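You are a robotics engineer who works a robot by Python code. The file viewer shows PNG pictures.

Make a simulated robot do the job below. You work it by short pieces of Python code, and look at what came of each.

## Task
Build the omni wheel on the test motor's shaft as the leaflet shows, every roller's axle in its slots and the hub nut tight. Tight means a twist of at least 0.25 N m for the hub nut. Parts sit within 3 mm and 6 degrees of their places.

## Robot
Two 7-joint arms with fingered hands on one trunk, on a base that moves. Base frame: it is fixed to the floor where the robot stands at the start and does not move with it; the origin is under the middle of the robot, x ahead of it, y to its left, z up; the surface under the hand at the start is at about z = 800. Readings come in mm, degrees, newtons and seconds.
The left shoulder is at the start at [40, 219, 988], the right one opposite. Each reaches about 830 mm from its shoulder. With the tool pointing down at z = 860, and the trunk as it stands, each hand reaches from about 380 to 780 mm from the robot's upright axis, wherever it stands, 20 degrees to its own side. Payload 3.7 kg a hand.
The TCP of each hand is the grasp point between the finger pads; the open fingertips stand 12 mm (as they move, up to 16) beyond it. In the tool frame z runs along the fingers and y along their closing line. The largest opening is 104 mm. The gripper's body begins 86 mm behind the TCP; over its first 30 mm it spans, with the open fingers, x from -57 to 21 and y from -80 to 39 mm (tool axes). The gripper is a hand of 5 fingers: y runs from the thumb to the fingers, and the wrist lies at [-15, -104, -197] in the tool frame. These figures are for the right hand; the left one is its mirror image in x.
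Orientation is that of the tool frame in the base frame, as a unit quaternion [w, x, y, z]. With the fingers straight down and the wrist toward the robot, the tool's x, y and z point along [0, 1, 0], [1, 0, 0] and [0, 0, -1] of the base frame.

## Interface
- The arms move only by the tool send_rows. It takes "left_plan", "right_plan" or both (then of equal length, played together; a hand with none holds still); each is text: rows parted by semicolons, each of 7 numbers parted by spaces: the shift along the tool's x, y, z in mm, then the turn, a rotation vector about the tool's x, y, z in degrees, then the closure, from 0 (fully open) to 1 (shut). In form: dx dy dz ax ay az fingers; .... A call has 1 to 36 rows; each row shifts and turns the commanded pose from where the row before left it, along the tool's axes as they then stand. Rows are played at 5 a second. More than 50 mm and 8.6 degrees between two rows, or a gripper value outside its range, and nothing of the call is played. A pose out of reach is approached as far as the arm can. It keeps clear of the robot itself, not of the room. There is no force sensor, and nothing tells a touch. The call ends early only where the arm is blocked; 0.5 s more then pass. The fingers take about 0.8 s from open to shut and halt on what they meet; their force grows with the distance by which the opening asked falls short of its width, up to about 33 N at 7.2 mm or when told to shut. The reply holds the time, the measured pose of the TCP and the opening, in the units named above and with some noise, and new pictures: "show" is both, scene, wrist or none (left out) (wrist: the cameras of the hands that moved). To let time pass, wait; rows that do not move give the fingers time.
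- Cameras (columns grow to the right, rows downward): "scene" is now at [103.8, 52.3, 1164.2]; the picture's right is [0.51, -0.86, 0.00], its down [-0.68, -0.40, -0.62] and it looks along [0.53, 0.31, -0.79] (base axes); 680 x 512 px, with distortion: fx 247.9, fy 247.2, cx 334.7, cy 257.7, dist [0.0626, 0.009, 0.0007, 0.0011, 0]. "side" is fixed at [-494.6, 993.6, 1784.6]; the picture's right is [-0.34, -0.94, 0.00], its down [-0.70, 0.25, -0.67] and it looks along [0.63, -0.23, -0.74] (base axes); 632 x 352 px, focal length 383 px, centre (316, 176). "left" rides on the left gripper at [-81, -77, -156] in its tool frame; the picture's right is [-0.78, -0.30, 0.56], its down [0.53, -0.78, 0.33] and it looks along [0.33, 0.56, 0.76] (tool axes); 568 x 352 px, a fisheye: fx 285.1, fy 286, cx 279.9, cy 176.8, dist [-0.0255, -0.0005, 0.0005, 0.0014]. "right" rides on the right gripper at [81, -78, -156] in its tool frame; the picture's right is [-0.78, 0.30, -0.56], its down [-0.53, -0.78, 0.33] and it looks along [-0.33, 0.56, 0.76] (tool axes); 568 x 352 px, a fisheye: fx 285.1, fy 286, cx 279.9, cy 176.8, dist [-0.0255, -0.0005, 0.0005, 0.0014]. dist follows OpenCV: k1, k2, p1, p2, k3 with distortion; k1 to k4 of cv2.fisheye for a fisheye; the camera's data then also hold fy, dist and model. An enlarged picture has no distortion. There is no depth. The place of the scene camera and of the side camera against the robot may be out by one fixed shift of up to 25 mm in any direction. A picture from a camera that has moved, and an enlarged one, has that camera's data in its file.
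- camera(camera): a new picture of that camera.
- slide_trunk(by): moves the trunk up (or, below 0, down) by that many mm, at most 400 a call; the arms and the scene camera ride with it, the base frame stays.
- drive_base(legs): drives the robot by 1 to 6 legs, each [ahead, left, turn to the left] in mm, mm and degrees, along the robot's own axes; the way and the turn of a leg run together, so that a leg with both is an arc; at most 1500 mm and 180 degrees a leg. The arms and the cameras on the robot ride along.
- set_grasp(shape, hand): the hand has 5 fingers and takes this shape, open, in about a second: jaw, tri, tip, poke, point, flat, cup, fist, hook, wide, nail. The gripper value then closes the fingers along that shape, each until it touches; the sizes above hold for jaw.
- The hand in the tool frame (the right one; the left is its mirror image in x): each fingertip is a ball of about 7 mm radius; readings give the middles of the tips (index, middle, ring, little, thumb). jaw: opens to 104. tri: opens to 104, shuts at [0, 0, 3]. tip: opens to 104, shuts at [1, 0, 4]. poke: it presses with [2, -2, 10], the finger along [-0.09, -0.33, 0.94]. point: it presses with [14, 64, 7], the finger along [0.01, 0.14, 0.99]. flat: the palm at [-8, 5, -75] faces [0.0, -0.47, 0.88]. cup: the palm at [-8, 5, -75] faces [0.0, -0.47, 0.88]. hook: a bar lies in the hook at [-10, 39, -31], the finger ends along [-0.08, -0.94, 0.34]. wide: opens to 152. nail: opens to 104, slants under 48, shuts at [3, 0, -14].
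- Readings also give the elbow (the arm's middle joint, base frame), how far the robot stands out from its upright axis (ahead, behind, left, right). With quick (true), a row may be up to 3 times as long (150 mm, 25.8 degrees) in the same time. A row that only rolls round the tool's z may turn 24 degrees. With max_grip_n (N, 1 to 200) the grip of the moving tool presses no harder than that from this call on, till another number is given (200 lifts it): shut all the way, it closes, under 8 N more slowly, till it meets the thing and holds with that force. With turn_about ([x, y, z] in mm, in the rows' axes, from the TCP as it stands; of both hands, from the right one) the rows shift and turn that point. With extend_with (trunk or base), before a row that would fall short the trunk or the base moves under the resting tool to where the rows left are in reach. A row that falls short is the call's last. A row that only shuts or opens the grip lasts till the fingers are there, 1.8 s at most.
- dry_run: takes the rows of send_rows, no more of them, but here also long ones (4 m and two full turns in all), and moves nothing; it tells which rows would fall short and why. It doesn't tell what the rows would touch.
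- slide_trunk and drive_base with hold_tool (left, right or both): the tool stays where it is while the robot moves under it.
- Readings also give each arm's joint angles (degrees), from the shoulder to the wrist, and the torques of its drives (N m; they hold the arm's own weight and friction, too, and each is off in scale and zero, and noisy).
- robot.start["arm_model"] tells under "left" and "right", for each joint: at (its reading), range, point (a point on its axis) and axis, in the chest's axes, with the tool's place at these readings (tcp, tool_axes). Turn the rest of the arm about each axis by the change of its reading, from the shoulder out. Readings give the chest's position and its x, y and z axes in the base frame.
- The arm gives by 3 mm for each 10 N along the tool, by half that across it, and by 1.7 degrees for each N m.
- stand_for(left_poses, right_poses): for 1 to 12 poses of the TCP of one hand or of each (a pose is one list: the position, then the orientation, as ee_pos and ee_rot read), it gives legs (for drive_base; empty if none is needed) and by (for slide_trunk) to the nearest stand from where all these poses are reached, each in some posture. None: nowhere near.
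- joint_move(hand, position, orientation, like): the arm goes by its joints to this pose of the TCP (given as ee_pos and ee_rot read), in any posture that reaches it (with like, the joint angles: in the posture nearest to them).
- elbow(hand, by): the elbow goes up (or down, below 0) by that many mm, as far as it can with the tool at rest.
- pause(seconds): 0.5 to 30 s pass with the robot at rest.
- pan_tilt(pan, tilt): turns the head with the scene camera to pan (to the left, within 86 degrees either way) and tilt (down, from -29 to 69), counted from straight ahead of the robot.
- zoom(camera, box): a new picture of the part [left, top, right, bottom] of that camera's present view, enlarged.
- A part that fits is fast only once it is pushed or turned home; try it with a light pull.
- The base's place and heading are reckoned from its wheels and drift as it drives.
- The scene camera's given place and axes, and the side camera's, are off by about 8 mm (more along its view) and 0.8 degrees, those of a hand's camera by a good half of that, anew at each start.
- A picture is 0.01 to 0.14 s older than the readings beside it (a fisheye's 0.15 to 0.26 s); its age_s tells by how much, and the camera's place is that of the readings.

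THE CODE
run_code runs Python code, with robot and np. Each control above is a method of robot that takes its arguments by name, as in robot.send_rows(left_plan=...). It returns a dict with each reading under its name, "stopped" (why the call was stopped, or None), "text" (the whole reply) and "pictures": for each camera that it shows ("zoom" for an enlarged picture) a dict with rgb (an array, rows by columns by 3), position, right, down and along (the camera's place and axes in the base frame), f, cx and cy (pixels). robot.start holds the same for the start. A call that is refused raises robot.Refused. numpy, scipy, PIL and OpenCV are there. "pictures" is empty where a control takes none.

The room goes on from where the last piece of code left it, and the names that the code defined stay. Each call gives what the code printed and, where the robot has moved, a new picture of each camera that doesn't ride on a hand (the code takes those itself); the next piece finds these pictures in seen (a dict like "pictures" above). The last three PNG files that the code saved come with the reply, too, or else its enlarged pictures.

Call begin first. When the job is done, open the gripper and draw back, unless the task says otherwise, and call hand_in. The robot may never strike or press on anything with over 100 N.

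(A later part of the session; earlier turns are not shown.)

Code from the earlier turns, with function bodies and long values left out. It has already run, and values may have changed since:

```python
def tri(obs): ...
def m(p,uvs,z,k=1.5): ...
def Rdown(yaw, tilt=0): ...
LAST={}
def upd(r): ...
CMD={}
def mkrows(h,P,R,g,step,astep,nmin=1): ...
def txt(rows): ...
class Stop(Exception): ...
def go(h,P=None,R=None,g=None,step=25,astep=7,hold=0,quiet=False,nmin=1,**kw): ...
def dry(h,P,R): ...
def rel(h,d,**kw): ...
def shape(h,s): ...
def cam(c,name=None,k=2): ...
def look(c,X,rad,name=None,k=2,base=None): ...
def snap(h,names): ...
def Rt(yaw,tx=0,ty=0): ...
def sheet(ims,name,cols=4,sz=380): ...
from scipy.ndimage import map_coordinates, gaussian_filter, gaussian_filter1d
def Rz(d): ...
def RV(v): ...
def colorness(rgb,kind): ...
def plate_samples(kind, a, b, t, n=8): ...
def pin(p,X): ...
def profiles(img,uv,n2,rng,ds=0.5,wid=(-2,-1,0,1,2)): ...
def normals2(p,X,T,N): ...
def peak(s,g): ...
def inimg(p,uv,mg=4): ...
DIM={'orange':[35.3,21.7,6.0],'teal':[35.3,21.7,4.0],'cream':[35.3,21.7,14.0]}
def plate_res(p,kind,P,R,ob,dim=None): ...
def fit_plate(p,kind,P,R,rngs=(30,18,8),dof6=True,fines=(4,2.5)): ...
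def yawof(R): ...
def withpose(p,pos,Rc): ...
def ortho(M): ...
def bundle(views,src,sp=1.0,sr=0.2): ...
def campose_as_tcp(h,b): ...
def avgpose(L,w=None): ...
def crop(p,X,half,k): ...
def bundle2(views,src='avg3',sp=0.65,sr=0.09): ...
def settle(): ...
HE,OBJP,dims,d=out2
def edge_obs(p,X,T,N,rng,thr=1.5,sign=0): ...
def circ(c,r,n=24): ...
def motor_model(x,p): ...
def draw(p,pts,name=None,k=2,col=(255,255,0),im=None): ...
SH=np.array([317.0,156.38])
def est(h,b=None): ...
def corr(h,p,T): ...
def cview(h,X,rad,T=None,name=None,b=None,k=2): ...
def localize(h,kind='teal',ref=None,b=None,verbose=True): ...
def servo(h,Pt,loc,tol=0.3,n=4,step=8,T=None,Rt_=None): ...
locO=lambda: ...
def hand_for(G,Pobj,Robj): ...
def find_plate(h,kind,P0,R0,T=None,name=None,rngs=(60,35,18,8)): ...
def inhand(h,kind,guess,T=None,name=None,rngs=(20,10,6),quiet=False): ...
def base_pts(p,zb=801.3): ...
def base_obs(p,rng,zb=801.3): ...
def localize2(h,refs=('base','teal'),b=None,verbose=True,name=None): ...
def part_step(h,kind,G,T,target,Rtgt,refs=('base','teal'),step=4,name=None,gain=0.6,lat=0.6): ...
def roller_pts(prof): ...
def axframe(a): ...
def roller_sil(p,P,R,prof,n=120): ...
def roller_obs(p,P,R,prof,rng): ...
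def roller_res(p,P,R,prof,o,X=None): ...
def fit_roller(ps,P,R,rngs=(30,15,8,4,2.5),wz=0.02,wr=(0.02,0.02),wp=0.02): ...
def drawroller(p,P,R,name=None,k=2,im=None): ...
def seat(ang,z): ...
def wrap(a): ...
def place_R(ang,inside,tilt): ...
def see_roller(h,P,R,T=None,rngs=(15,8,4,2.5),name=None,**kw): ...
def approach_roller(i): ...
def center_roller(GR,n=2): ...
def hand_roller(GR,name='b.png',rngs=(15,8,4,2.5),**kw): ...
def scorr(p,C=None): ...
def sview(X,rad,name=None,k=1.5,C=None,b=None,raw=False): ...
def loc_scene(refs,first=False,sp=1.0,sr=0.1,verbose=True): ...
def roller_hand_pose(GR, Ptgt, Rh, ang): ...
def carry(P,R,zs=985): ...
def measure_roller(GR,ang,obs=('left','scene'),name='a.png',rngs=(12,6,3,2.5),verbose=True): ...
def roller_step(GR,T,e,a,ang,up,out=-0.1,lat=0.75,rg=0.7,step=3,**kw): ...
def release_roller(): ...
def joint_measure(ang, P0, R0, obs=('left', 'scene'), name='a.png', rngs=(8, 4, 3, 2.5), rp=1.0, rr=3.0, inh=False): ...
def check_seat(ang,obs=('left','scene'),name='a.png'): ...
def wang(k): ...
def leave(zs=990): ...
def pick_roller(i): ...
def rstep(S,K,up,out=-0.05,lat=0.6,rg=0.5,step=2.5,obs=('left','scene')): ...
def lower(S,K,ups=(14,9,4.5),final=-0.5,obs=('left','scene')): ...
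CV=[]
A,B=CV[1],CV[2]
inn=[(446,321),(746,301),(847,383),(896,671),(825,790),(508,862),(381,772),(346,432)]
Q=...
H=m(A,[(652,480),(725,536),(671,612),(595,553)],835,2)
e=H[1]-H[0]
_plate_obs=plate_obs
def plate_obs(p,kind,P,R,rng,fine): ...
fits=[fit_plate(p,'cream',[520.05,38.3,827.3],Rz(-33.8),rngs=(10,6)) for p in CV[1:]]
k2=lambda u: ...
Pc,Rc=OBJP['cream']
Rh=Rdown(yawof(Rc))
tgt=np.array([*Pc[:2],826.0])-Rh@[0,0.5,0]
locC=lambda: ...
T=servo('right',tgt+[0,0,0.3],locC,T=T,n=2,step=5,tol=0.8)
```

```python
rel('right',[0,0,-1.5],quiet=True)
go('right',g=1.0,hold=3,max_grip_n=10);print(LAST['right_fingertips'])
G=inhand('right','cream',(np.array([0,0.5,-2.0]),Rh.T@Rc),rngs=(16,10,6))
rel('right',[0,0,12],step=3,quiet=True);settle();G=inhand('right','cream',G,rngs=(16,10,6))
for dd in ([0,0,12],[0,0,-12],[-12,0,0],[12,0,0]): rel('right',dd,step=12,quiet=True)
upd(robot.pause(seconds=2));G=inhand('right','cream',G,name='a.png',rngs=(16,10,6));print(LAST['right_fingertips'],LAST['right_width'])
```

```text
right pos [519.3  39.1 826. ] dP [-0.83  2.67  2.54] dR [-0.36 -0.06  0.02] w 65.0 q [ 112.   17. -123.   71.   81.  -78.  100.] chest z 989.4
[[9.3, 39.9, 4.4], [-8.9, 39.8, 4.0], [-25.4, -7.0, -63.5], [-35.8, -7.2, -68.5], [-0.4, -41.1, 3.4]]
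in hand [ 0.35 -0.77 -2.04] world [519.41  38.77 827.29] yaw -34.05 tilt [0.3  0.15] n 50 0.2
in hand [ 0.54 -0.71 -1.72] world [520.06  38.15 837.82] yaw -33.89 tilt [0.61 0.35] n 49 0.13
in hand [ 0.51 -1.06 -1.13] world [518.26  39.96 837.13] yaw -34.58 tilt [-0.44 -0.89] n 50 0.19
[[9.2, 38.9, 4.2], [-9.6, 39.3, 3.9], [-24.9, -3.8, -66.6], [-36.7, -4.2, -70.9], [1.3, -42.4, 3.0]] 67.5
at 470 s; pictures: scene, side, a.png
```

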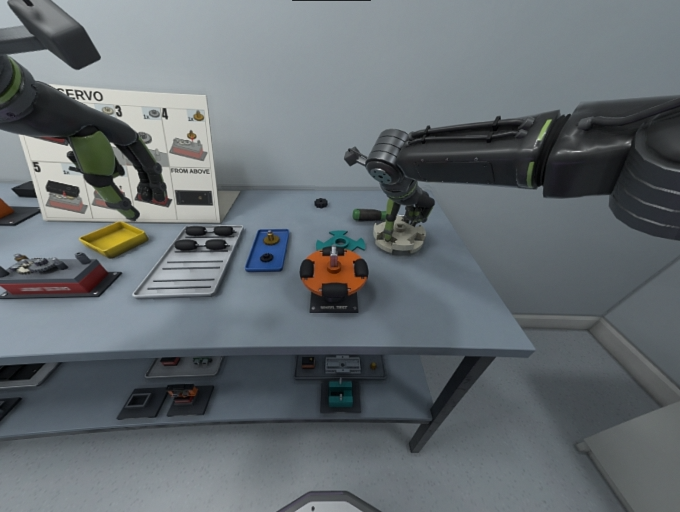

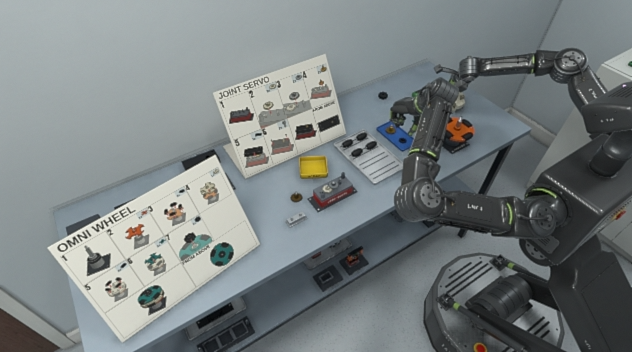

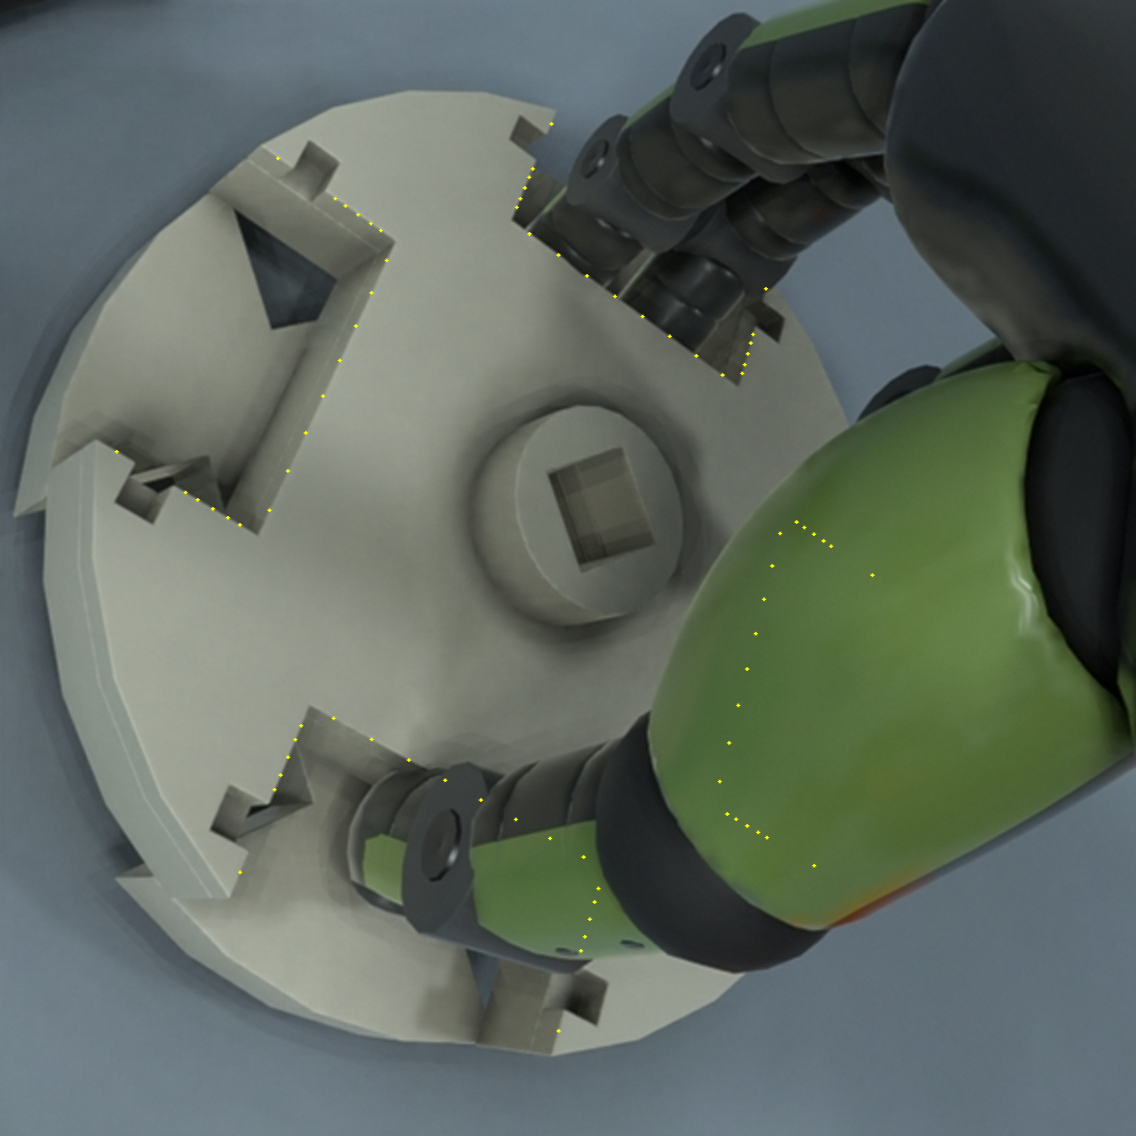

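```python
for i in range(2):
    upd(robot.pause(seconds=3));G=inhand('right','cream',G,rngs=(10,6))
go('right',g=1.0,hold=3,max_grip_n=14,quiet=True)
for i in range(3):
    upd(robot.pause(seconds=3));G=inhand('right','cream',G,rngs=(10,6))
print(LAST['right_fingertips'],LAST['right_width'])
P,R=hand_for(G,[*SH,965],Rz(-31.6));print(dry('right',P,R)[:100])
```

```text
in hand [ 0.37 -1.1  -1.14] world [518.12  39.86 837.13] yaw -34.32 tilt [-0.46 -0.86] n 50 0.22
in hand [ 0.76 -1.17 -1.63] world [518.28  40.23 837.63] yaw -34.57 tilt [0.54 0.5 ] n 50 0.24
in hand [ 0.42 -0.66 -1.28] world [518.51  39.66 837.28] yaw -34.16 tilt [0.38 0.35] n 49 0.23
in hand [ 0.43 -0.68 -1.3 ] world [518.5   39.68 837.3 ] yaw -34.17 tilt [0.4  0.33] n 49 0.23
in hand [ 0.07 -1.2  -1.65] world [517.87  39.68 837.65] yaw -33.76 tilt [0.01 0.05] n 49 0.15
[[9.2, 38.9, 4.2], [-9.6, 39.3, 3.9], [-24.9, -3.8, -66.6], [-36.7, -4.2, -70.9], [0.1, -41.6, 3.4]] 64.9
every row is in reach
right fingertips at the last pose, as now bent (base frame): [[355.0, 145.0, 9
at 486 s; pictures: scene, side, 1125_zoom.png, 1128_zoom.png, 1131_zoom.png
```

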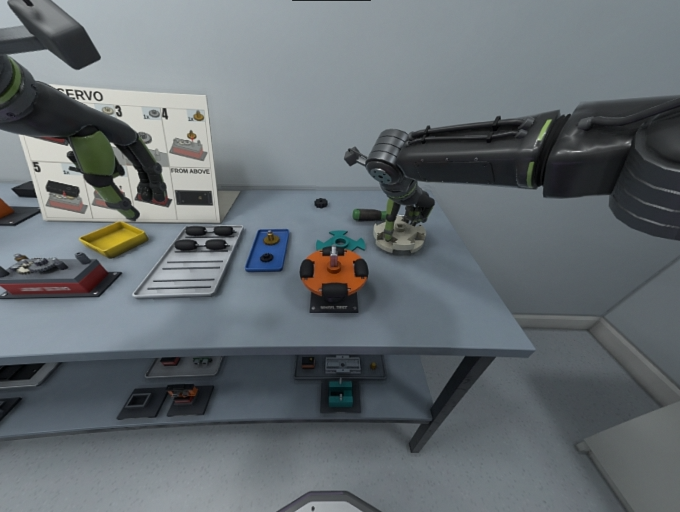

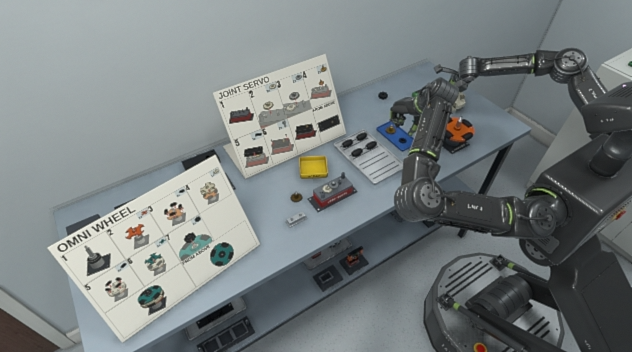

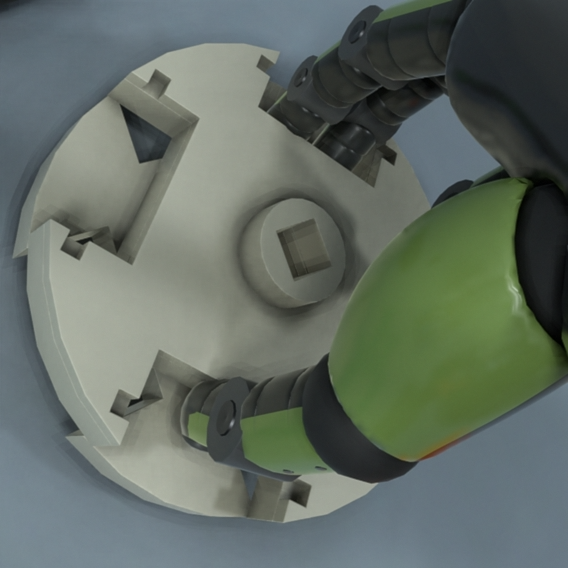

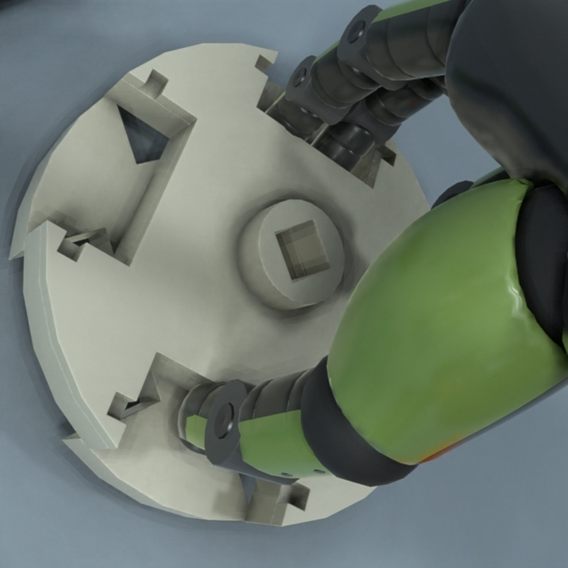

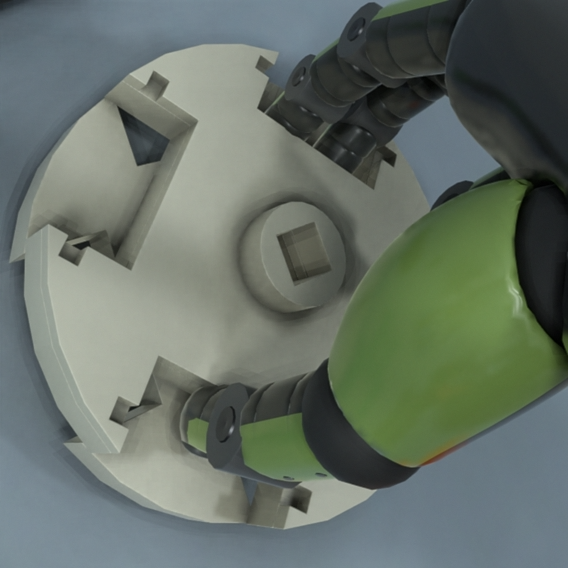

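```python
c=CMD['right'][0]
go('right',[c[0]-30,c[1],P[2]+2],R,step=9,quiet=True);G=inhand('right','cream',G,rngs=(16,10,6))
P,R=hand_for(G,[*SH,962],Rz(-31.6))
go('right',P+[0.5,-1,-1],R,step=11);settle()
T=localize2('right',('base','teal'));G=inhand('right','cream',G,T,name='a.png',rngs=(16,10,6))
cam('right','b.png');sview(np.array([*SH,920]),85,'c.png');
```

```text
in hand [ 0.16 -0.56 -1.34] world [488.55  39.01 968.61] yaw -31.56 tilt [0.08 0.05] n 49 0.19
right pos [316.9 157.2 960.6] dP [-0.99  2.26  0.93] dR [-0.24  0.11  0.07] w 65.8 q [ 132.    5. -108.   90.  100.  -99.  119.] chest z 987.6
loc {'base': 21, 'teal': 56} med 0.21 corr [-1.1   0.17  0.58  0.03  0.01  0.  ] true-cmd [-1.82  1.82  1.97]
in hand [ 0.16 -0.52 -1.2 ] world [315.72 157.17 962.84] yaw -31.46 tilt [-0.04  0.05] n 48 0.22
at 494 s; pictures: scene, side, a.png, b.png, c.png
```

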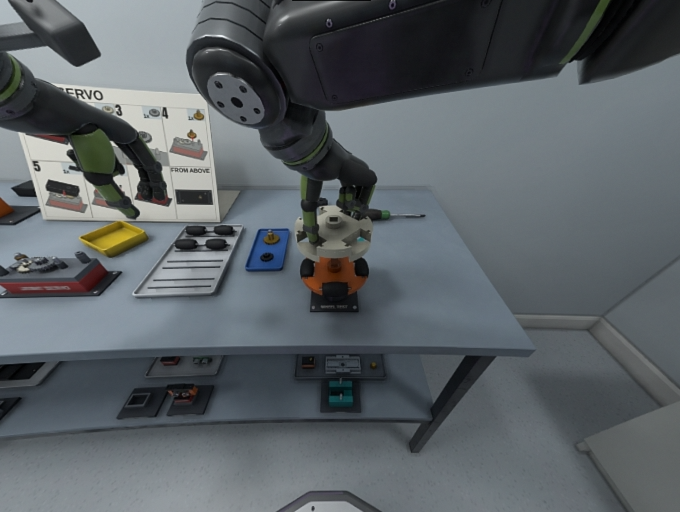

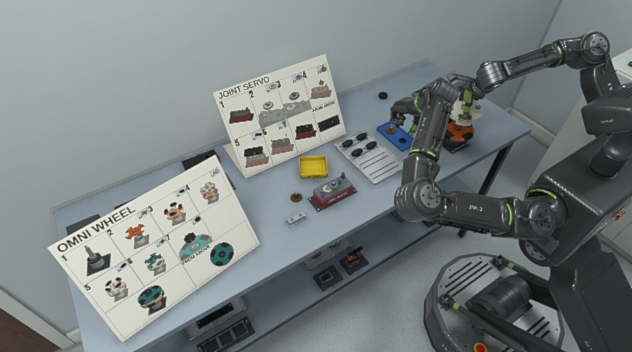

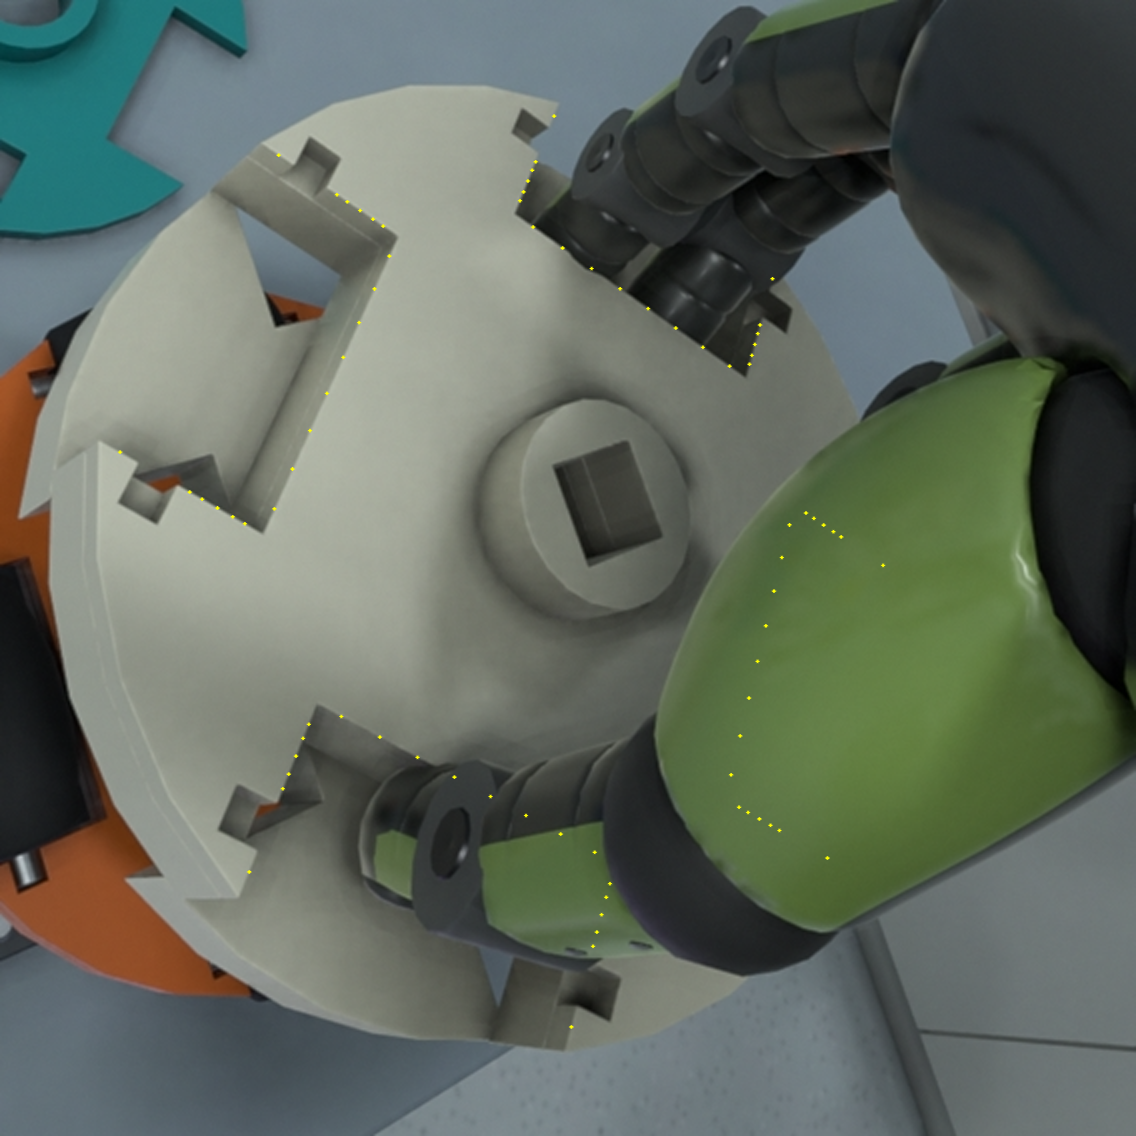

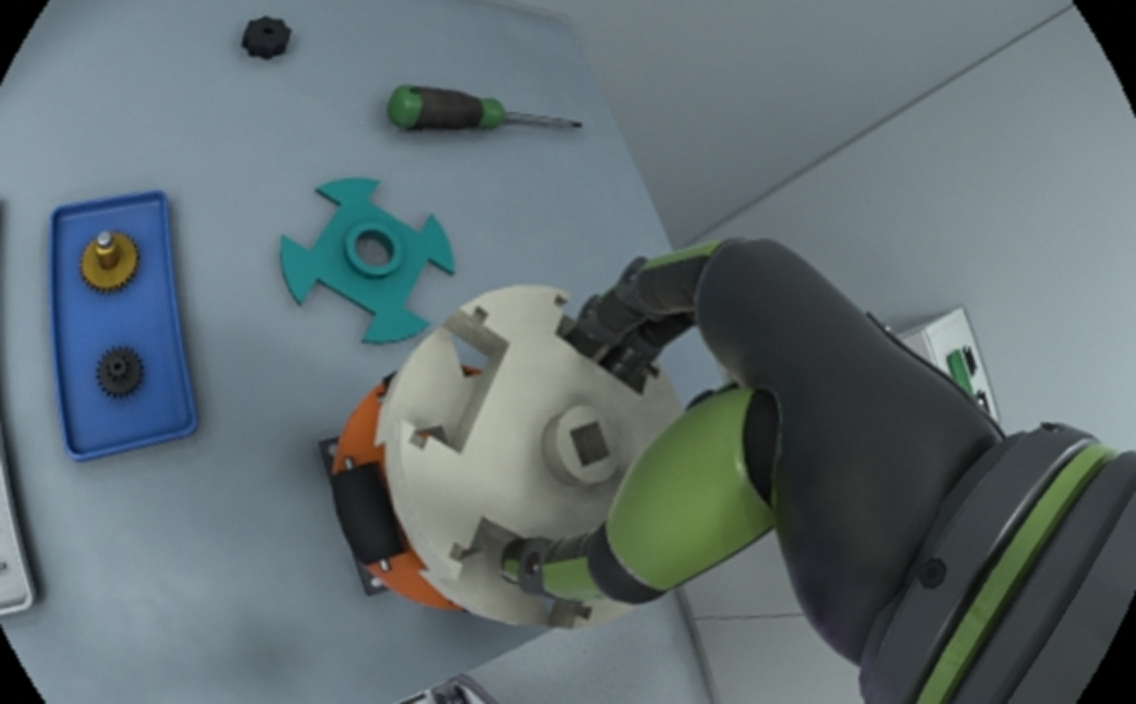

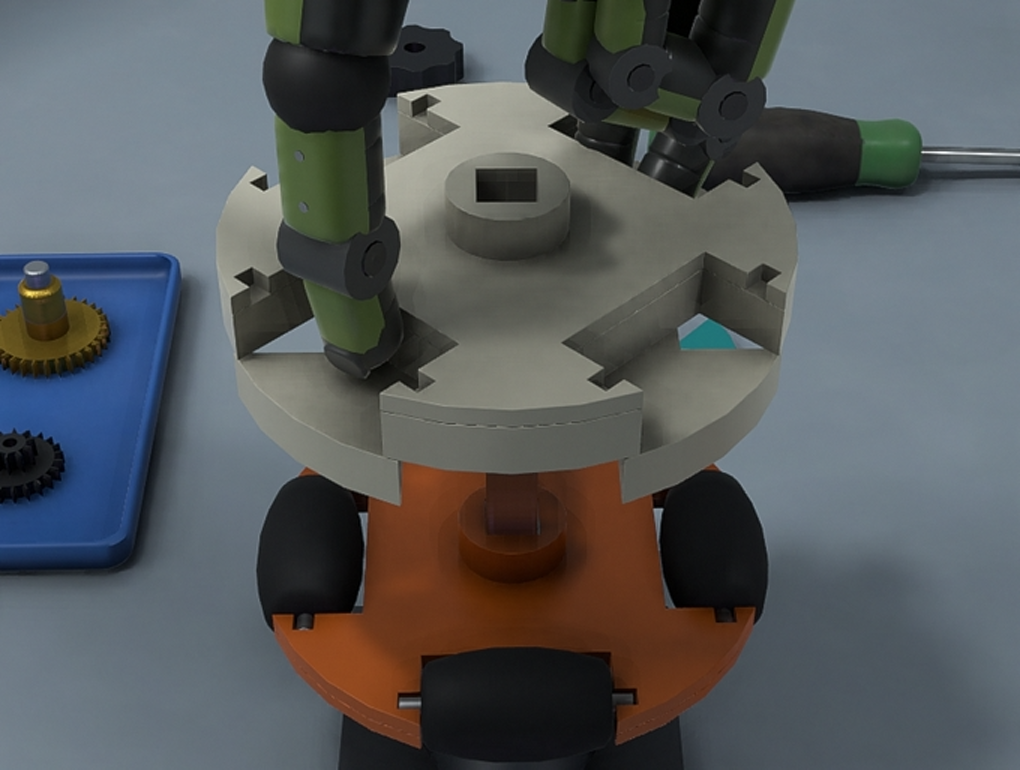

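```python
for z in (945,941,934,927,920,910):
    G,T=part_step('right','cream',G,T,[*SH,z],Rz(-31.5),name='a.png',step=3,lat=0.55,gain=0.5)
    Pp=T[0]+T[1]@G[0]
    if abs(Pp[2]-z)>2.2 or np.abs(Pp[:2]-SH).max()>1.8: print('check');break
sview(np.array([*SH,890]),75,'c.png');
```

```text
loc {'base': 28, 'teal': 56} med 0.2 corr [-0.77  0.96 -0.04  0.05  0.01  0.03] true-cmd [-0.84  1.65  0.39]
in hand [ 0.16 -0.52 -1.2 ] world [317.4  156.58 943.43] yaw -31.45 tilt [-0.01  0.02] n 48 0.22
loc {'base': 28, 'teal': 56} med 0.23 corr [-0.47  0.3   0.36  0.03  0.02  0.04] true-cmd [-1.38  1.56  1.09]
in hand [ 0.24 -0.64 -1.3 ] world [316.58 156.51 941.79] yaw -31.49 tilt [0.2 0.3] n 48 0.2
loc {'base': 28, 'teal': 56} med 0.22 corr [-0.89  0.43 -0.28 -0.03  0.   -0.  ] true-cmd [-1.4   1.51  0.64]
in hand [ 0.25 -0.71 -1.34] world [316.73 156.43 933.59] yaw -31.44 tilt [-0.09  0.36] n 49 0.2
loc {'base': 28, 'teal': 56} med 0.21 corr [-0.14  0.34  0.16 -0.   -0.06 -0.01] true-cmd [-2.23  0.18  0.31]
in hand [ 0.24 -0.7  -1.31] world [316.05 155.06 926.64] yaw -31.47 tilt [0.04 0.01] n 47 0.21
loc {'base': 28, 'teal': 56} med 0.22 corr [-0.55  0.62  0.03  0.02 -0.03  0.02] true-cmd [-1.75  0.4   0.67]
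in hand [ 0.25 -0.72 -1.29] world [317.05 156.02 920.34] yaw -31.49 tilt [0.02 0.03] n 47 0.21
loc {'base': 29, 'teal': 56} med 0.12 corr [-1.08  0.06  0.28  0.05 -0.01  0.01] true-cmd [-2.32  0.11  1.64]
in hand [ 0.83 -0.78 -1.12] world [316.7  156.44 910.8 ] yaw -32.36 tilt [-0.06  0.22] n 49 0.2
at 504 s; pictures: scene, side, a.png, c.png
```

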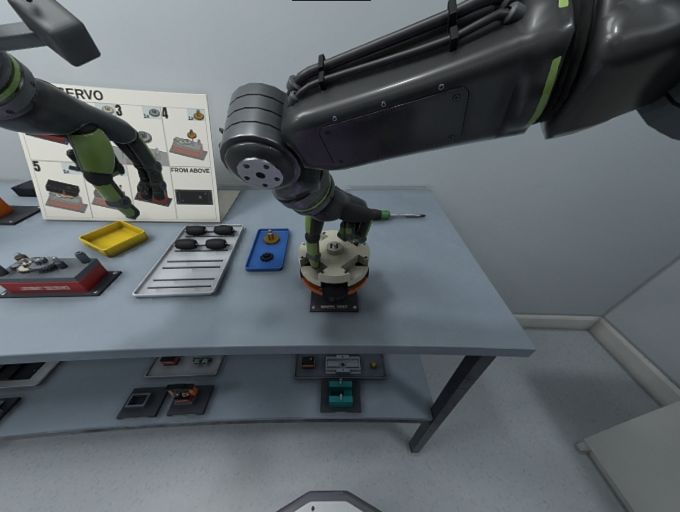

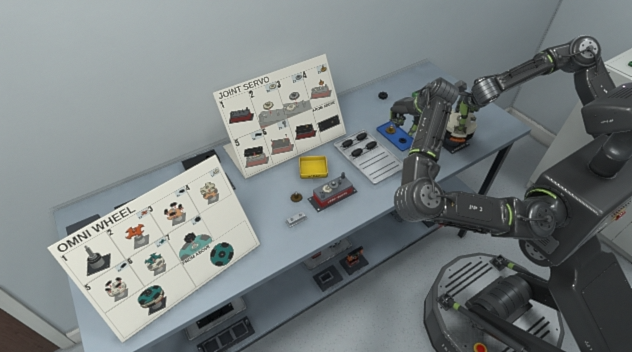

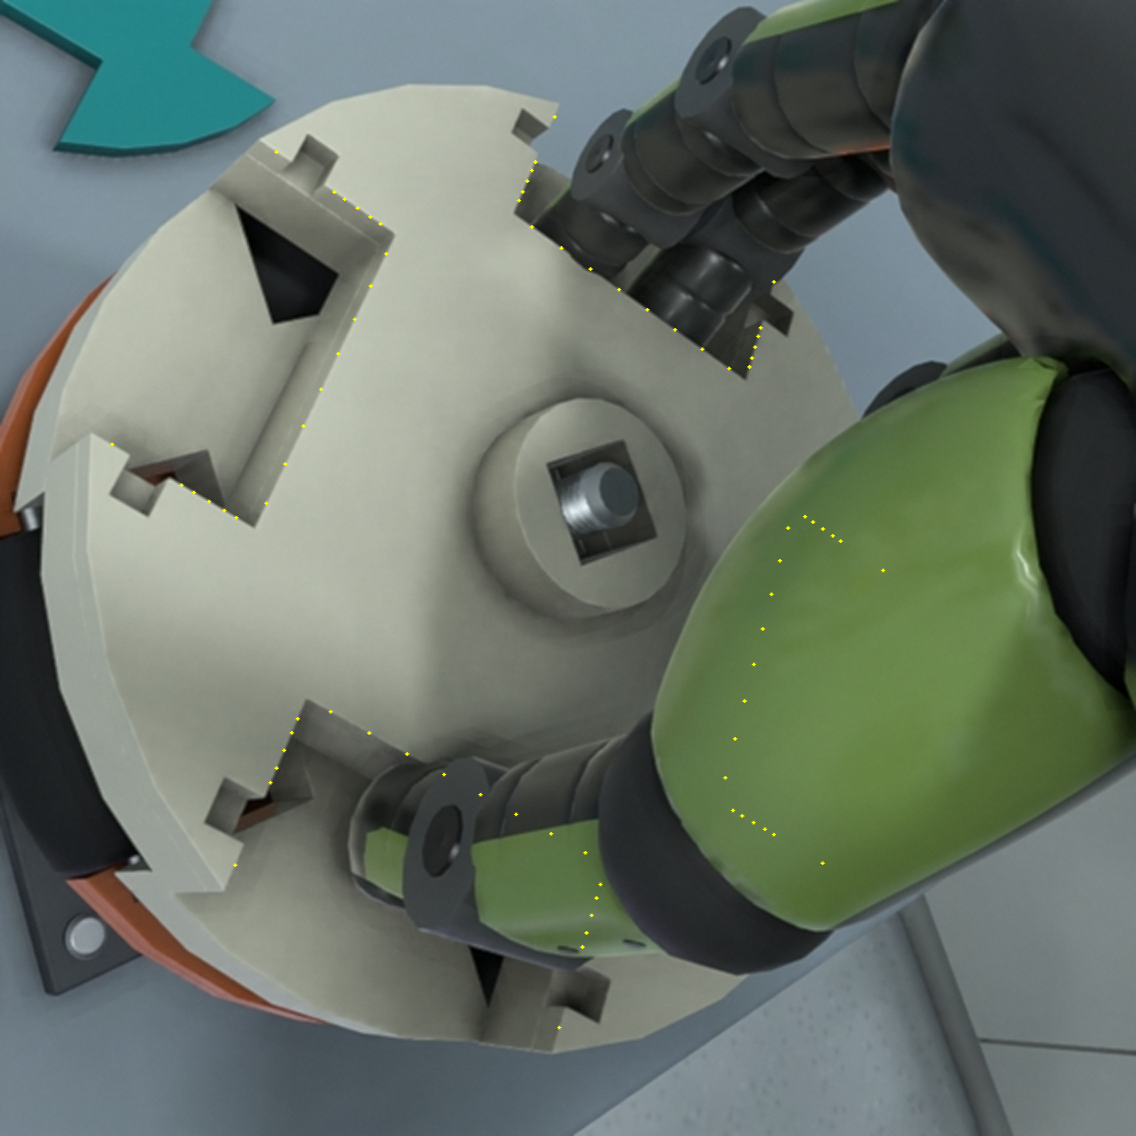

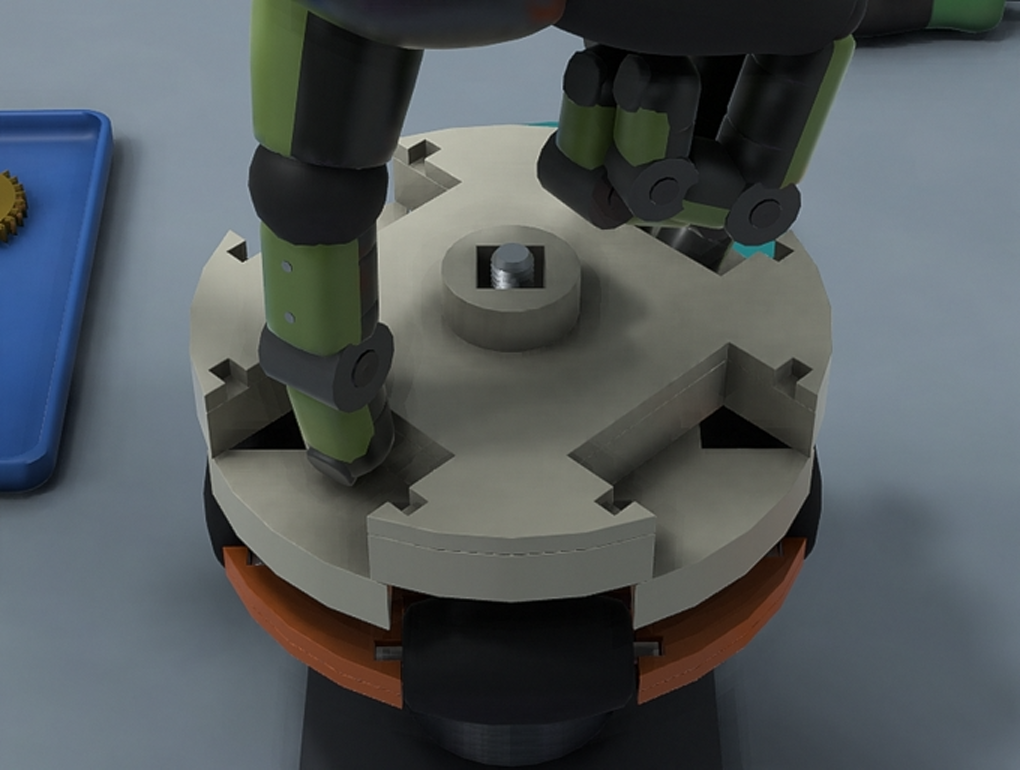

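```python
for z in (907.5,904,900,895.5):
    G,T=part_step('right','cream',G,T,[*SH,z],Rz(-31.1),name='a.png',step=2,lat=0.4,gain=0.8)
    Pp=T[0]+T[1]@G[0]
    if abs(Pp[2]-z)>2.2 or np.abs(Pp[:2]-SH).max()>1.8: print('check');break
sview(np.array([*SH,885]),70,'c.png');
```

```text
loc {'base': 29, 'teal': 56} med 0.26 corr [-0.36 -0.22  0.41 -0.06 -0.07 -0.  ] true-cmd [-1.47  0.24  1.52]
in hand [ 0.24 -1.1  -1.43] world [317.1  156.22 907.67] yaw -30.61 tilt [0.16 0.09] n 49 0.2
loc {'base': 29, 'teal': 56} med 0.22 corr [-0.46 -0.14  1.11 -0.05  0.    0.1 ] true-cmd [-1.25  0.16  1.35]
in hand [ 0.21 -1.06 -1.29] world [317.29 156.15 903.71] yaw -30.6 tilt [0.16 0.07] n 48 0.2
loc {'base': 29, 'teal': 56} med 0.18 corr [-0.49 -0.07  0.6  -0.07 -0.07  0.02] true-cmd [-1.23 -0.09  1.92]
in hand [ 0.51 -1.12 -1.15] world [317.3  156.28 900.41] yaw -31.57 tilt [-0.32  0.33] n 48 0.2
loc {'base': 29, 'teal': 56} med 0.25 corr [-0.18 -0.36  0.94 -0.02 -0.1  -0.  ] true-cmd [-1.24  0.22  3.41]
in hand [ 0.24 -0.92 -1.4 ] world [317.2  156.3  897.25] yaw -30.7 tilt [0.05 0.11] n 48 0.21
at 510 s; pictures: scene, side, a.png, c.png
```

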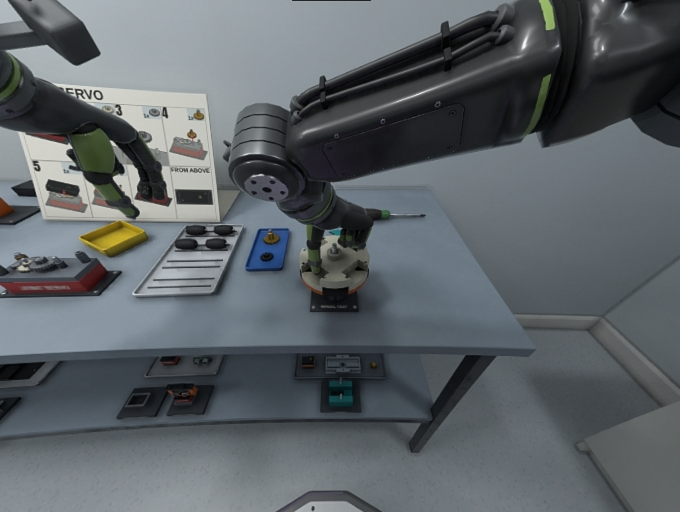

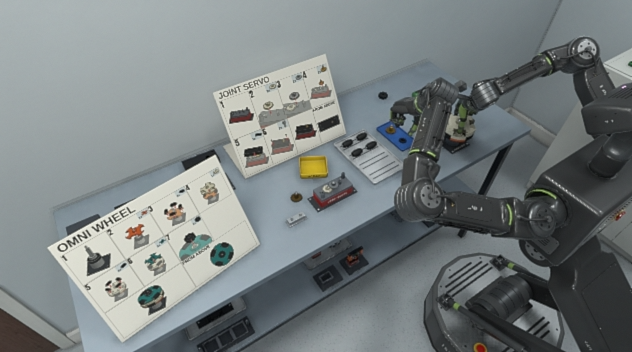

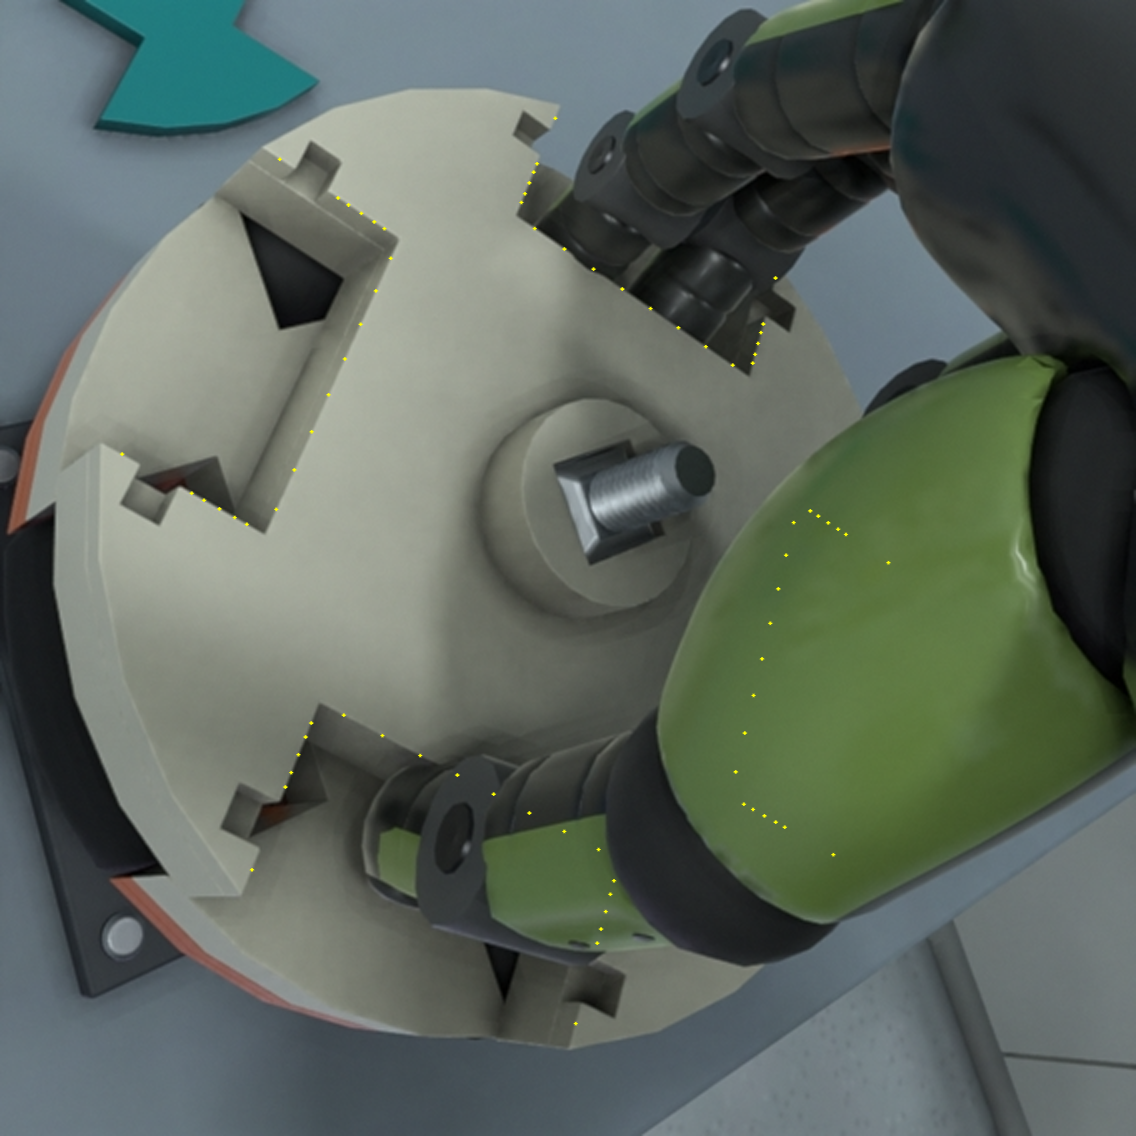

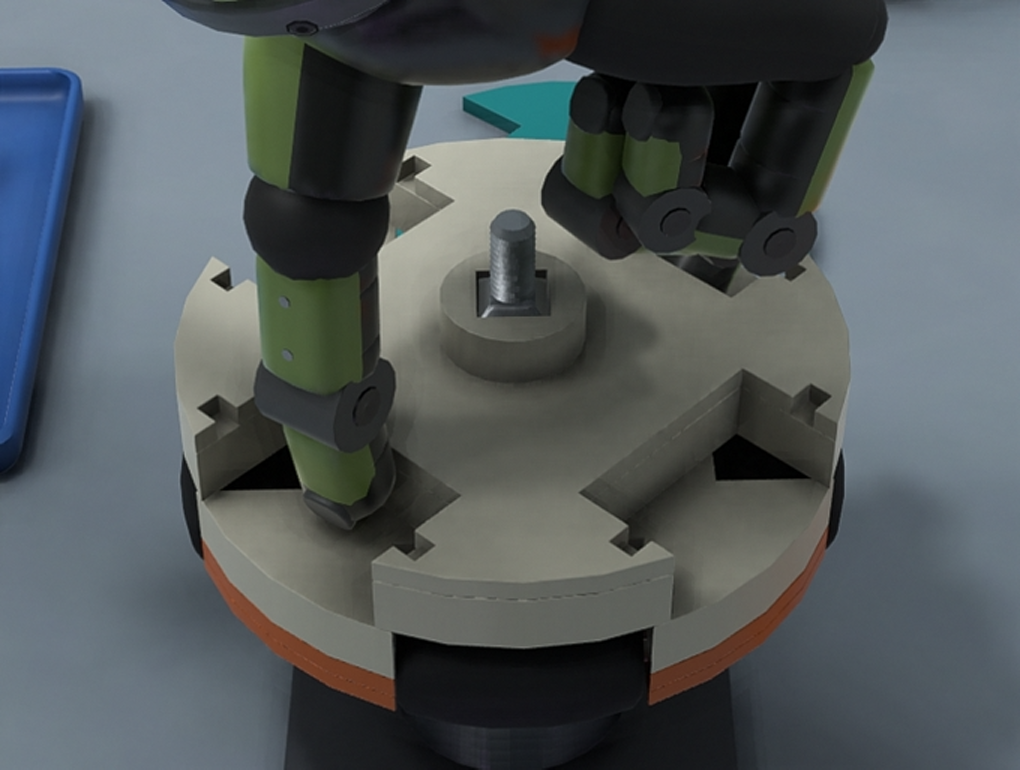

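```python
rel('right',[0,0,1.5],quiet=True)
go('right',g=0.2,hold=2,quiet=True)
rel('right',[0,0,70],step=10,quiet=True)
go('right',[360,60,990],Rt(30),step=25);settle()
T=localize2('right',('base','teal'))
p=cview('right',[*SH,896],70,T,'a.png');o=fit_plate(p,'cream',[*SH,896.5],Rz(-30.8),rngs=(12,6));print(o[0],yawof(o[1]),np.degrees(o[1][:2,2]),len(o[2]),o[3])
C=loc_scene(['teal','base']);p=sview([*SH,890],62,'c.png',C=C);o2=fit_plate(p,'cream',[*SH,896.5],Rz(-30.8),rngs=(12,6));print(o2[0],yawof(o2[1]),np.degrees(o2[1][:2,2]),len(o2[2]),o2[3])
sview(seat(192.6,872),30,'b.png');
```

```text
right pos [359.3  59.5 989.9] dP [-0.7 -0.5 -0.1] dR [-0.21 -0.14  0.25] w 84.2 q [ 128.   42. -100.  106.   94.  -72.   48.] chest z 988.3
loc {'base': 5, 'teal': 75} med 0.31 corr [ 0.93 -0.19 -0.15  0.02  0.02  0.05] true-cmd [ 0.21 -0.63 -0.07]
[317.23 156.38 896.98] -30.662684901303745 [ 0.02 -0.05] 80 0.15548230156050533
scene {'teal': 36, 'base': 42} med 0.37 [ 1.15 -0.71  2.61  0.03  0.26  0.05]
[317.35 156.26 897.84] -30.6586022527351 [ 0.2  -0.02] 79 0.10366175635090202
at 517 s; pictures: scene, side, a.png, c.png, b.png
```

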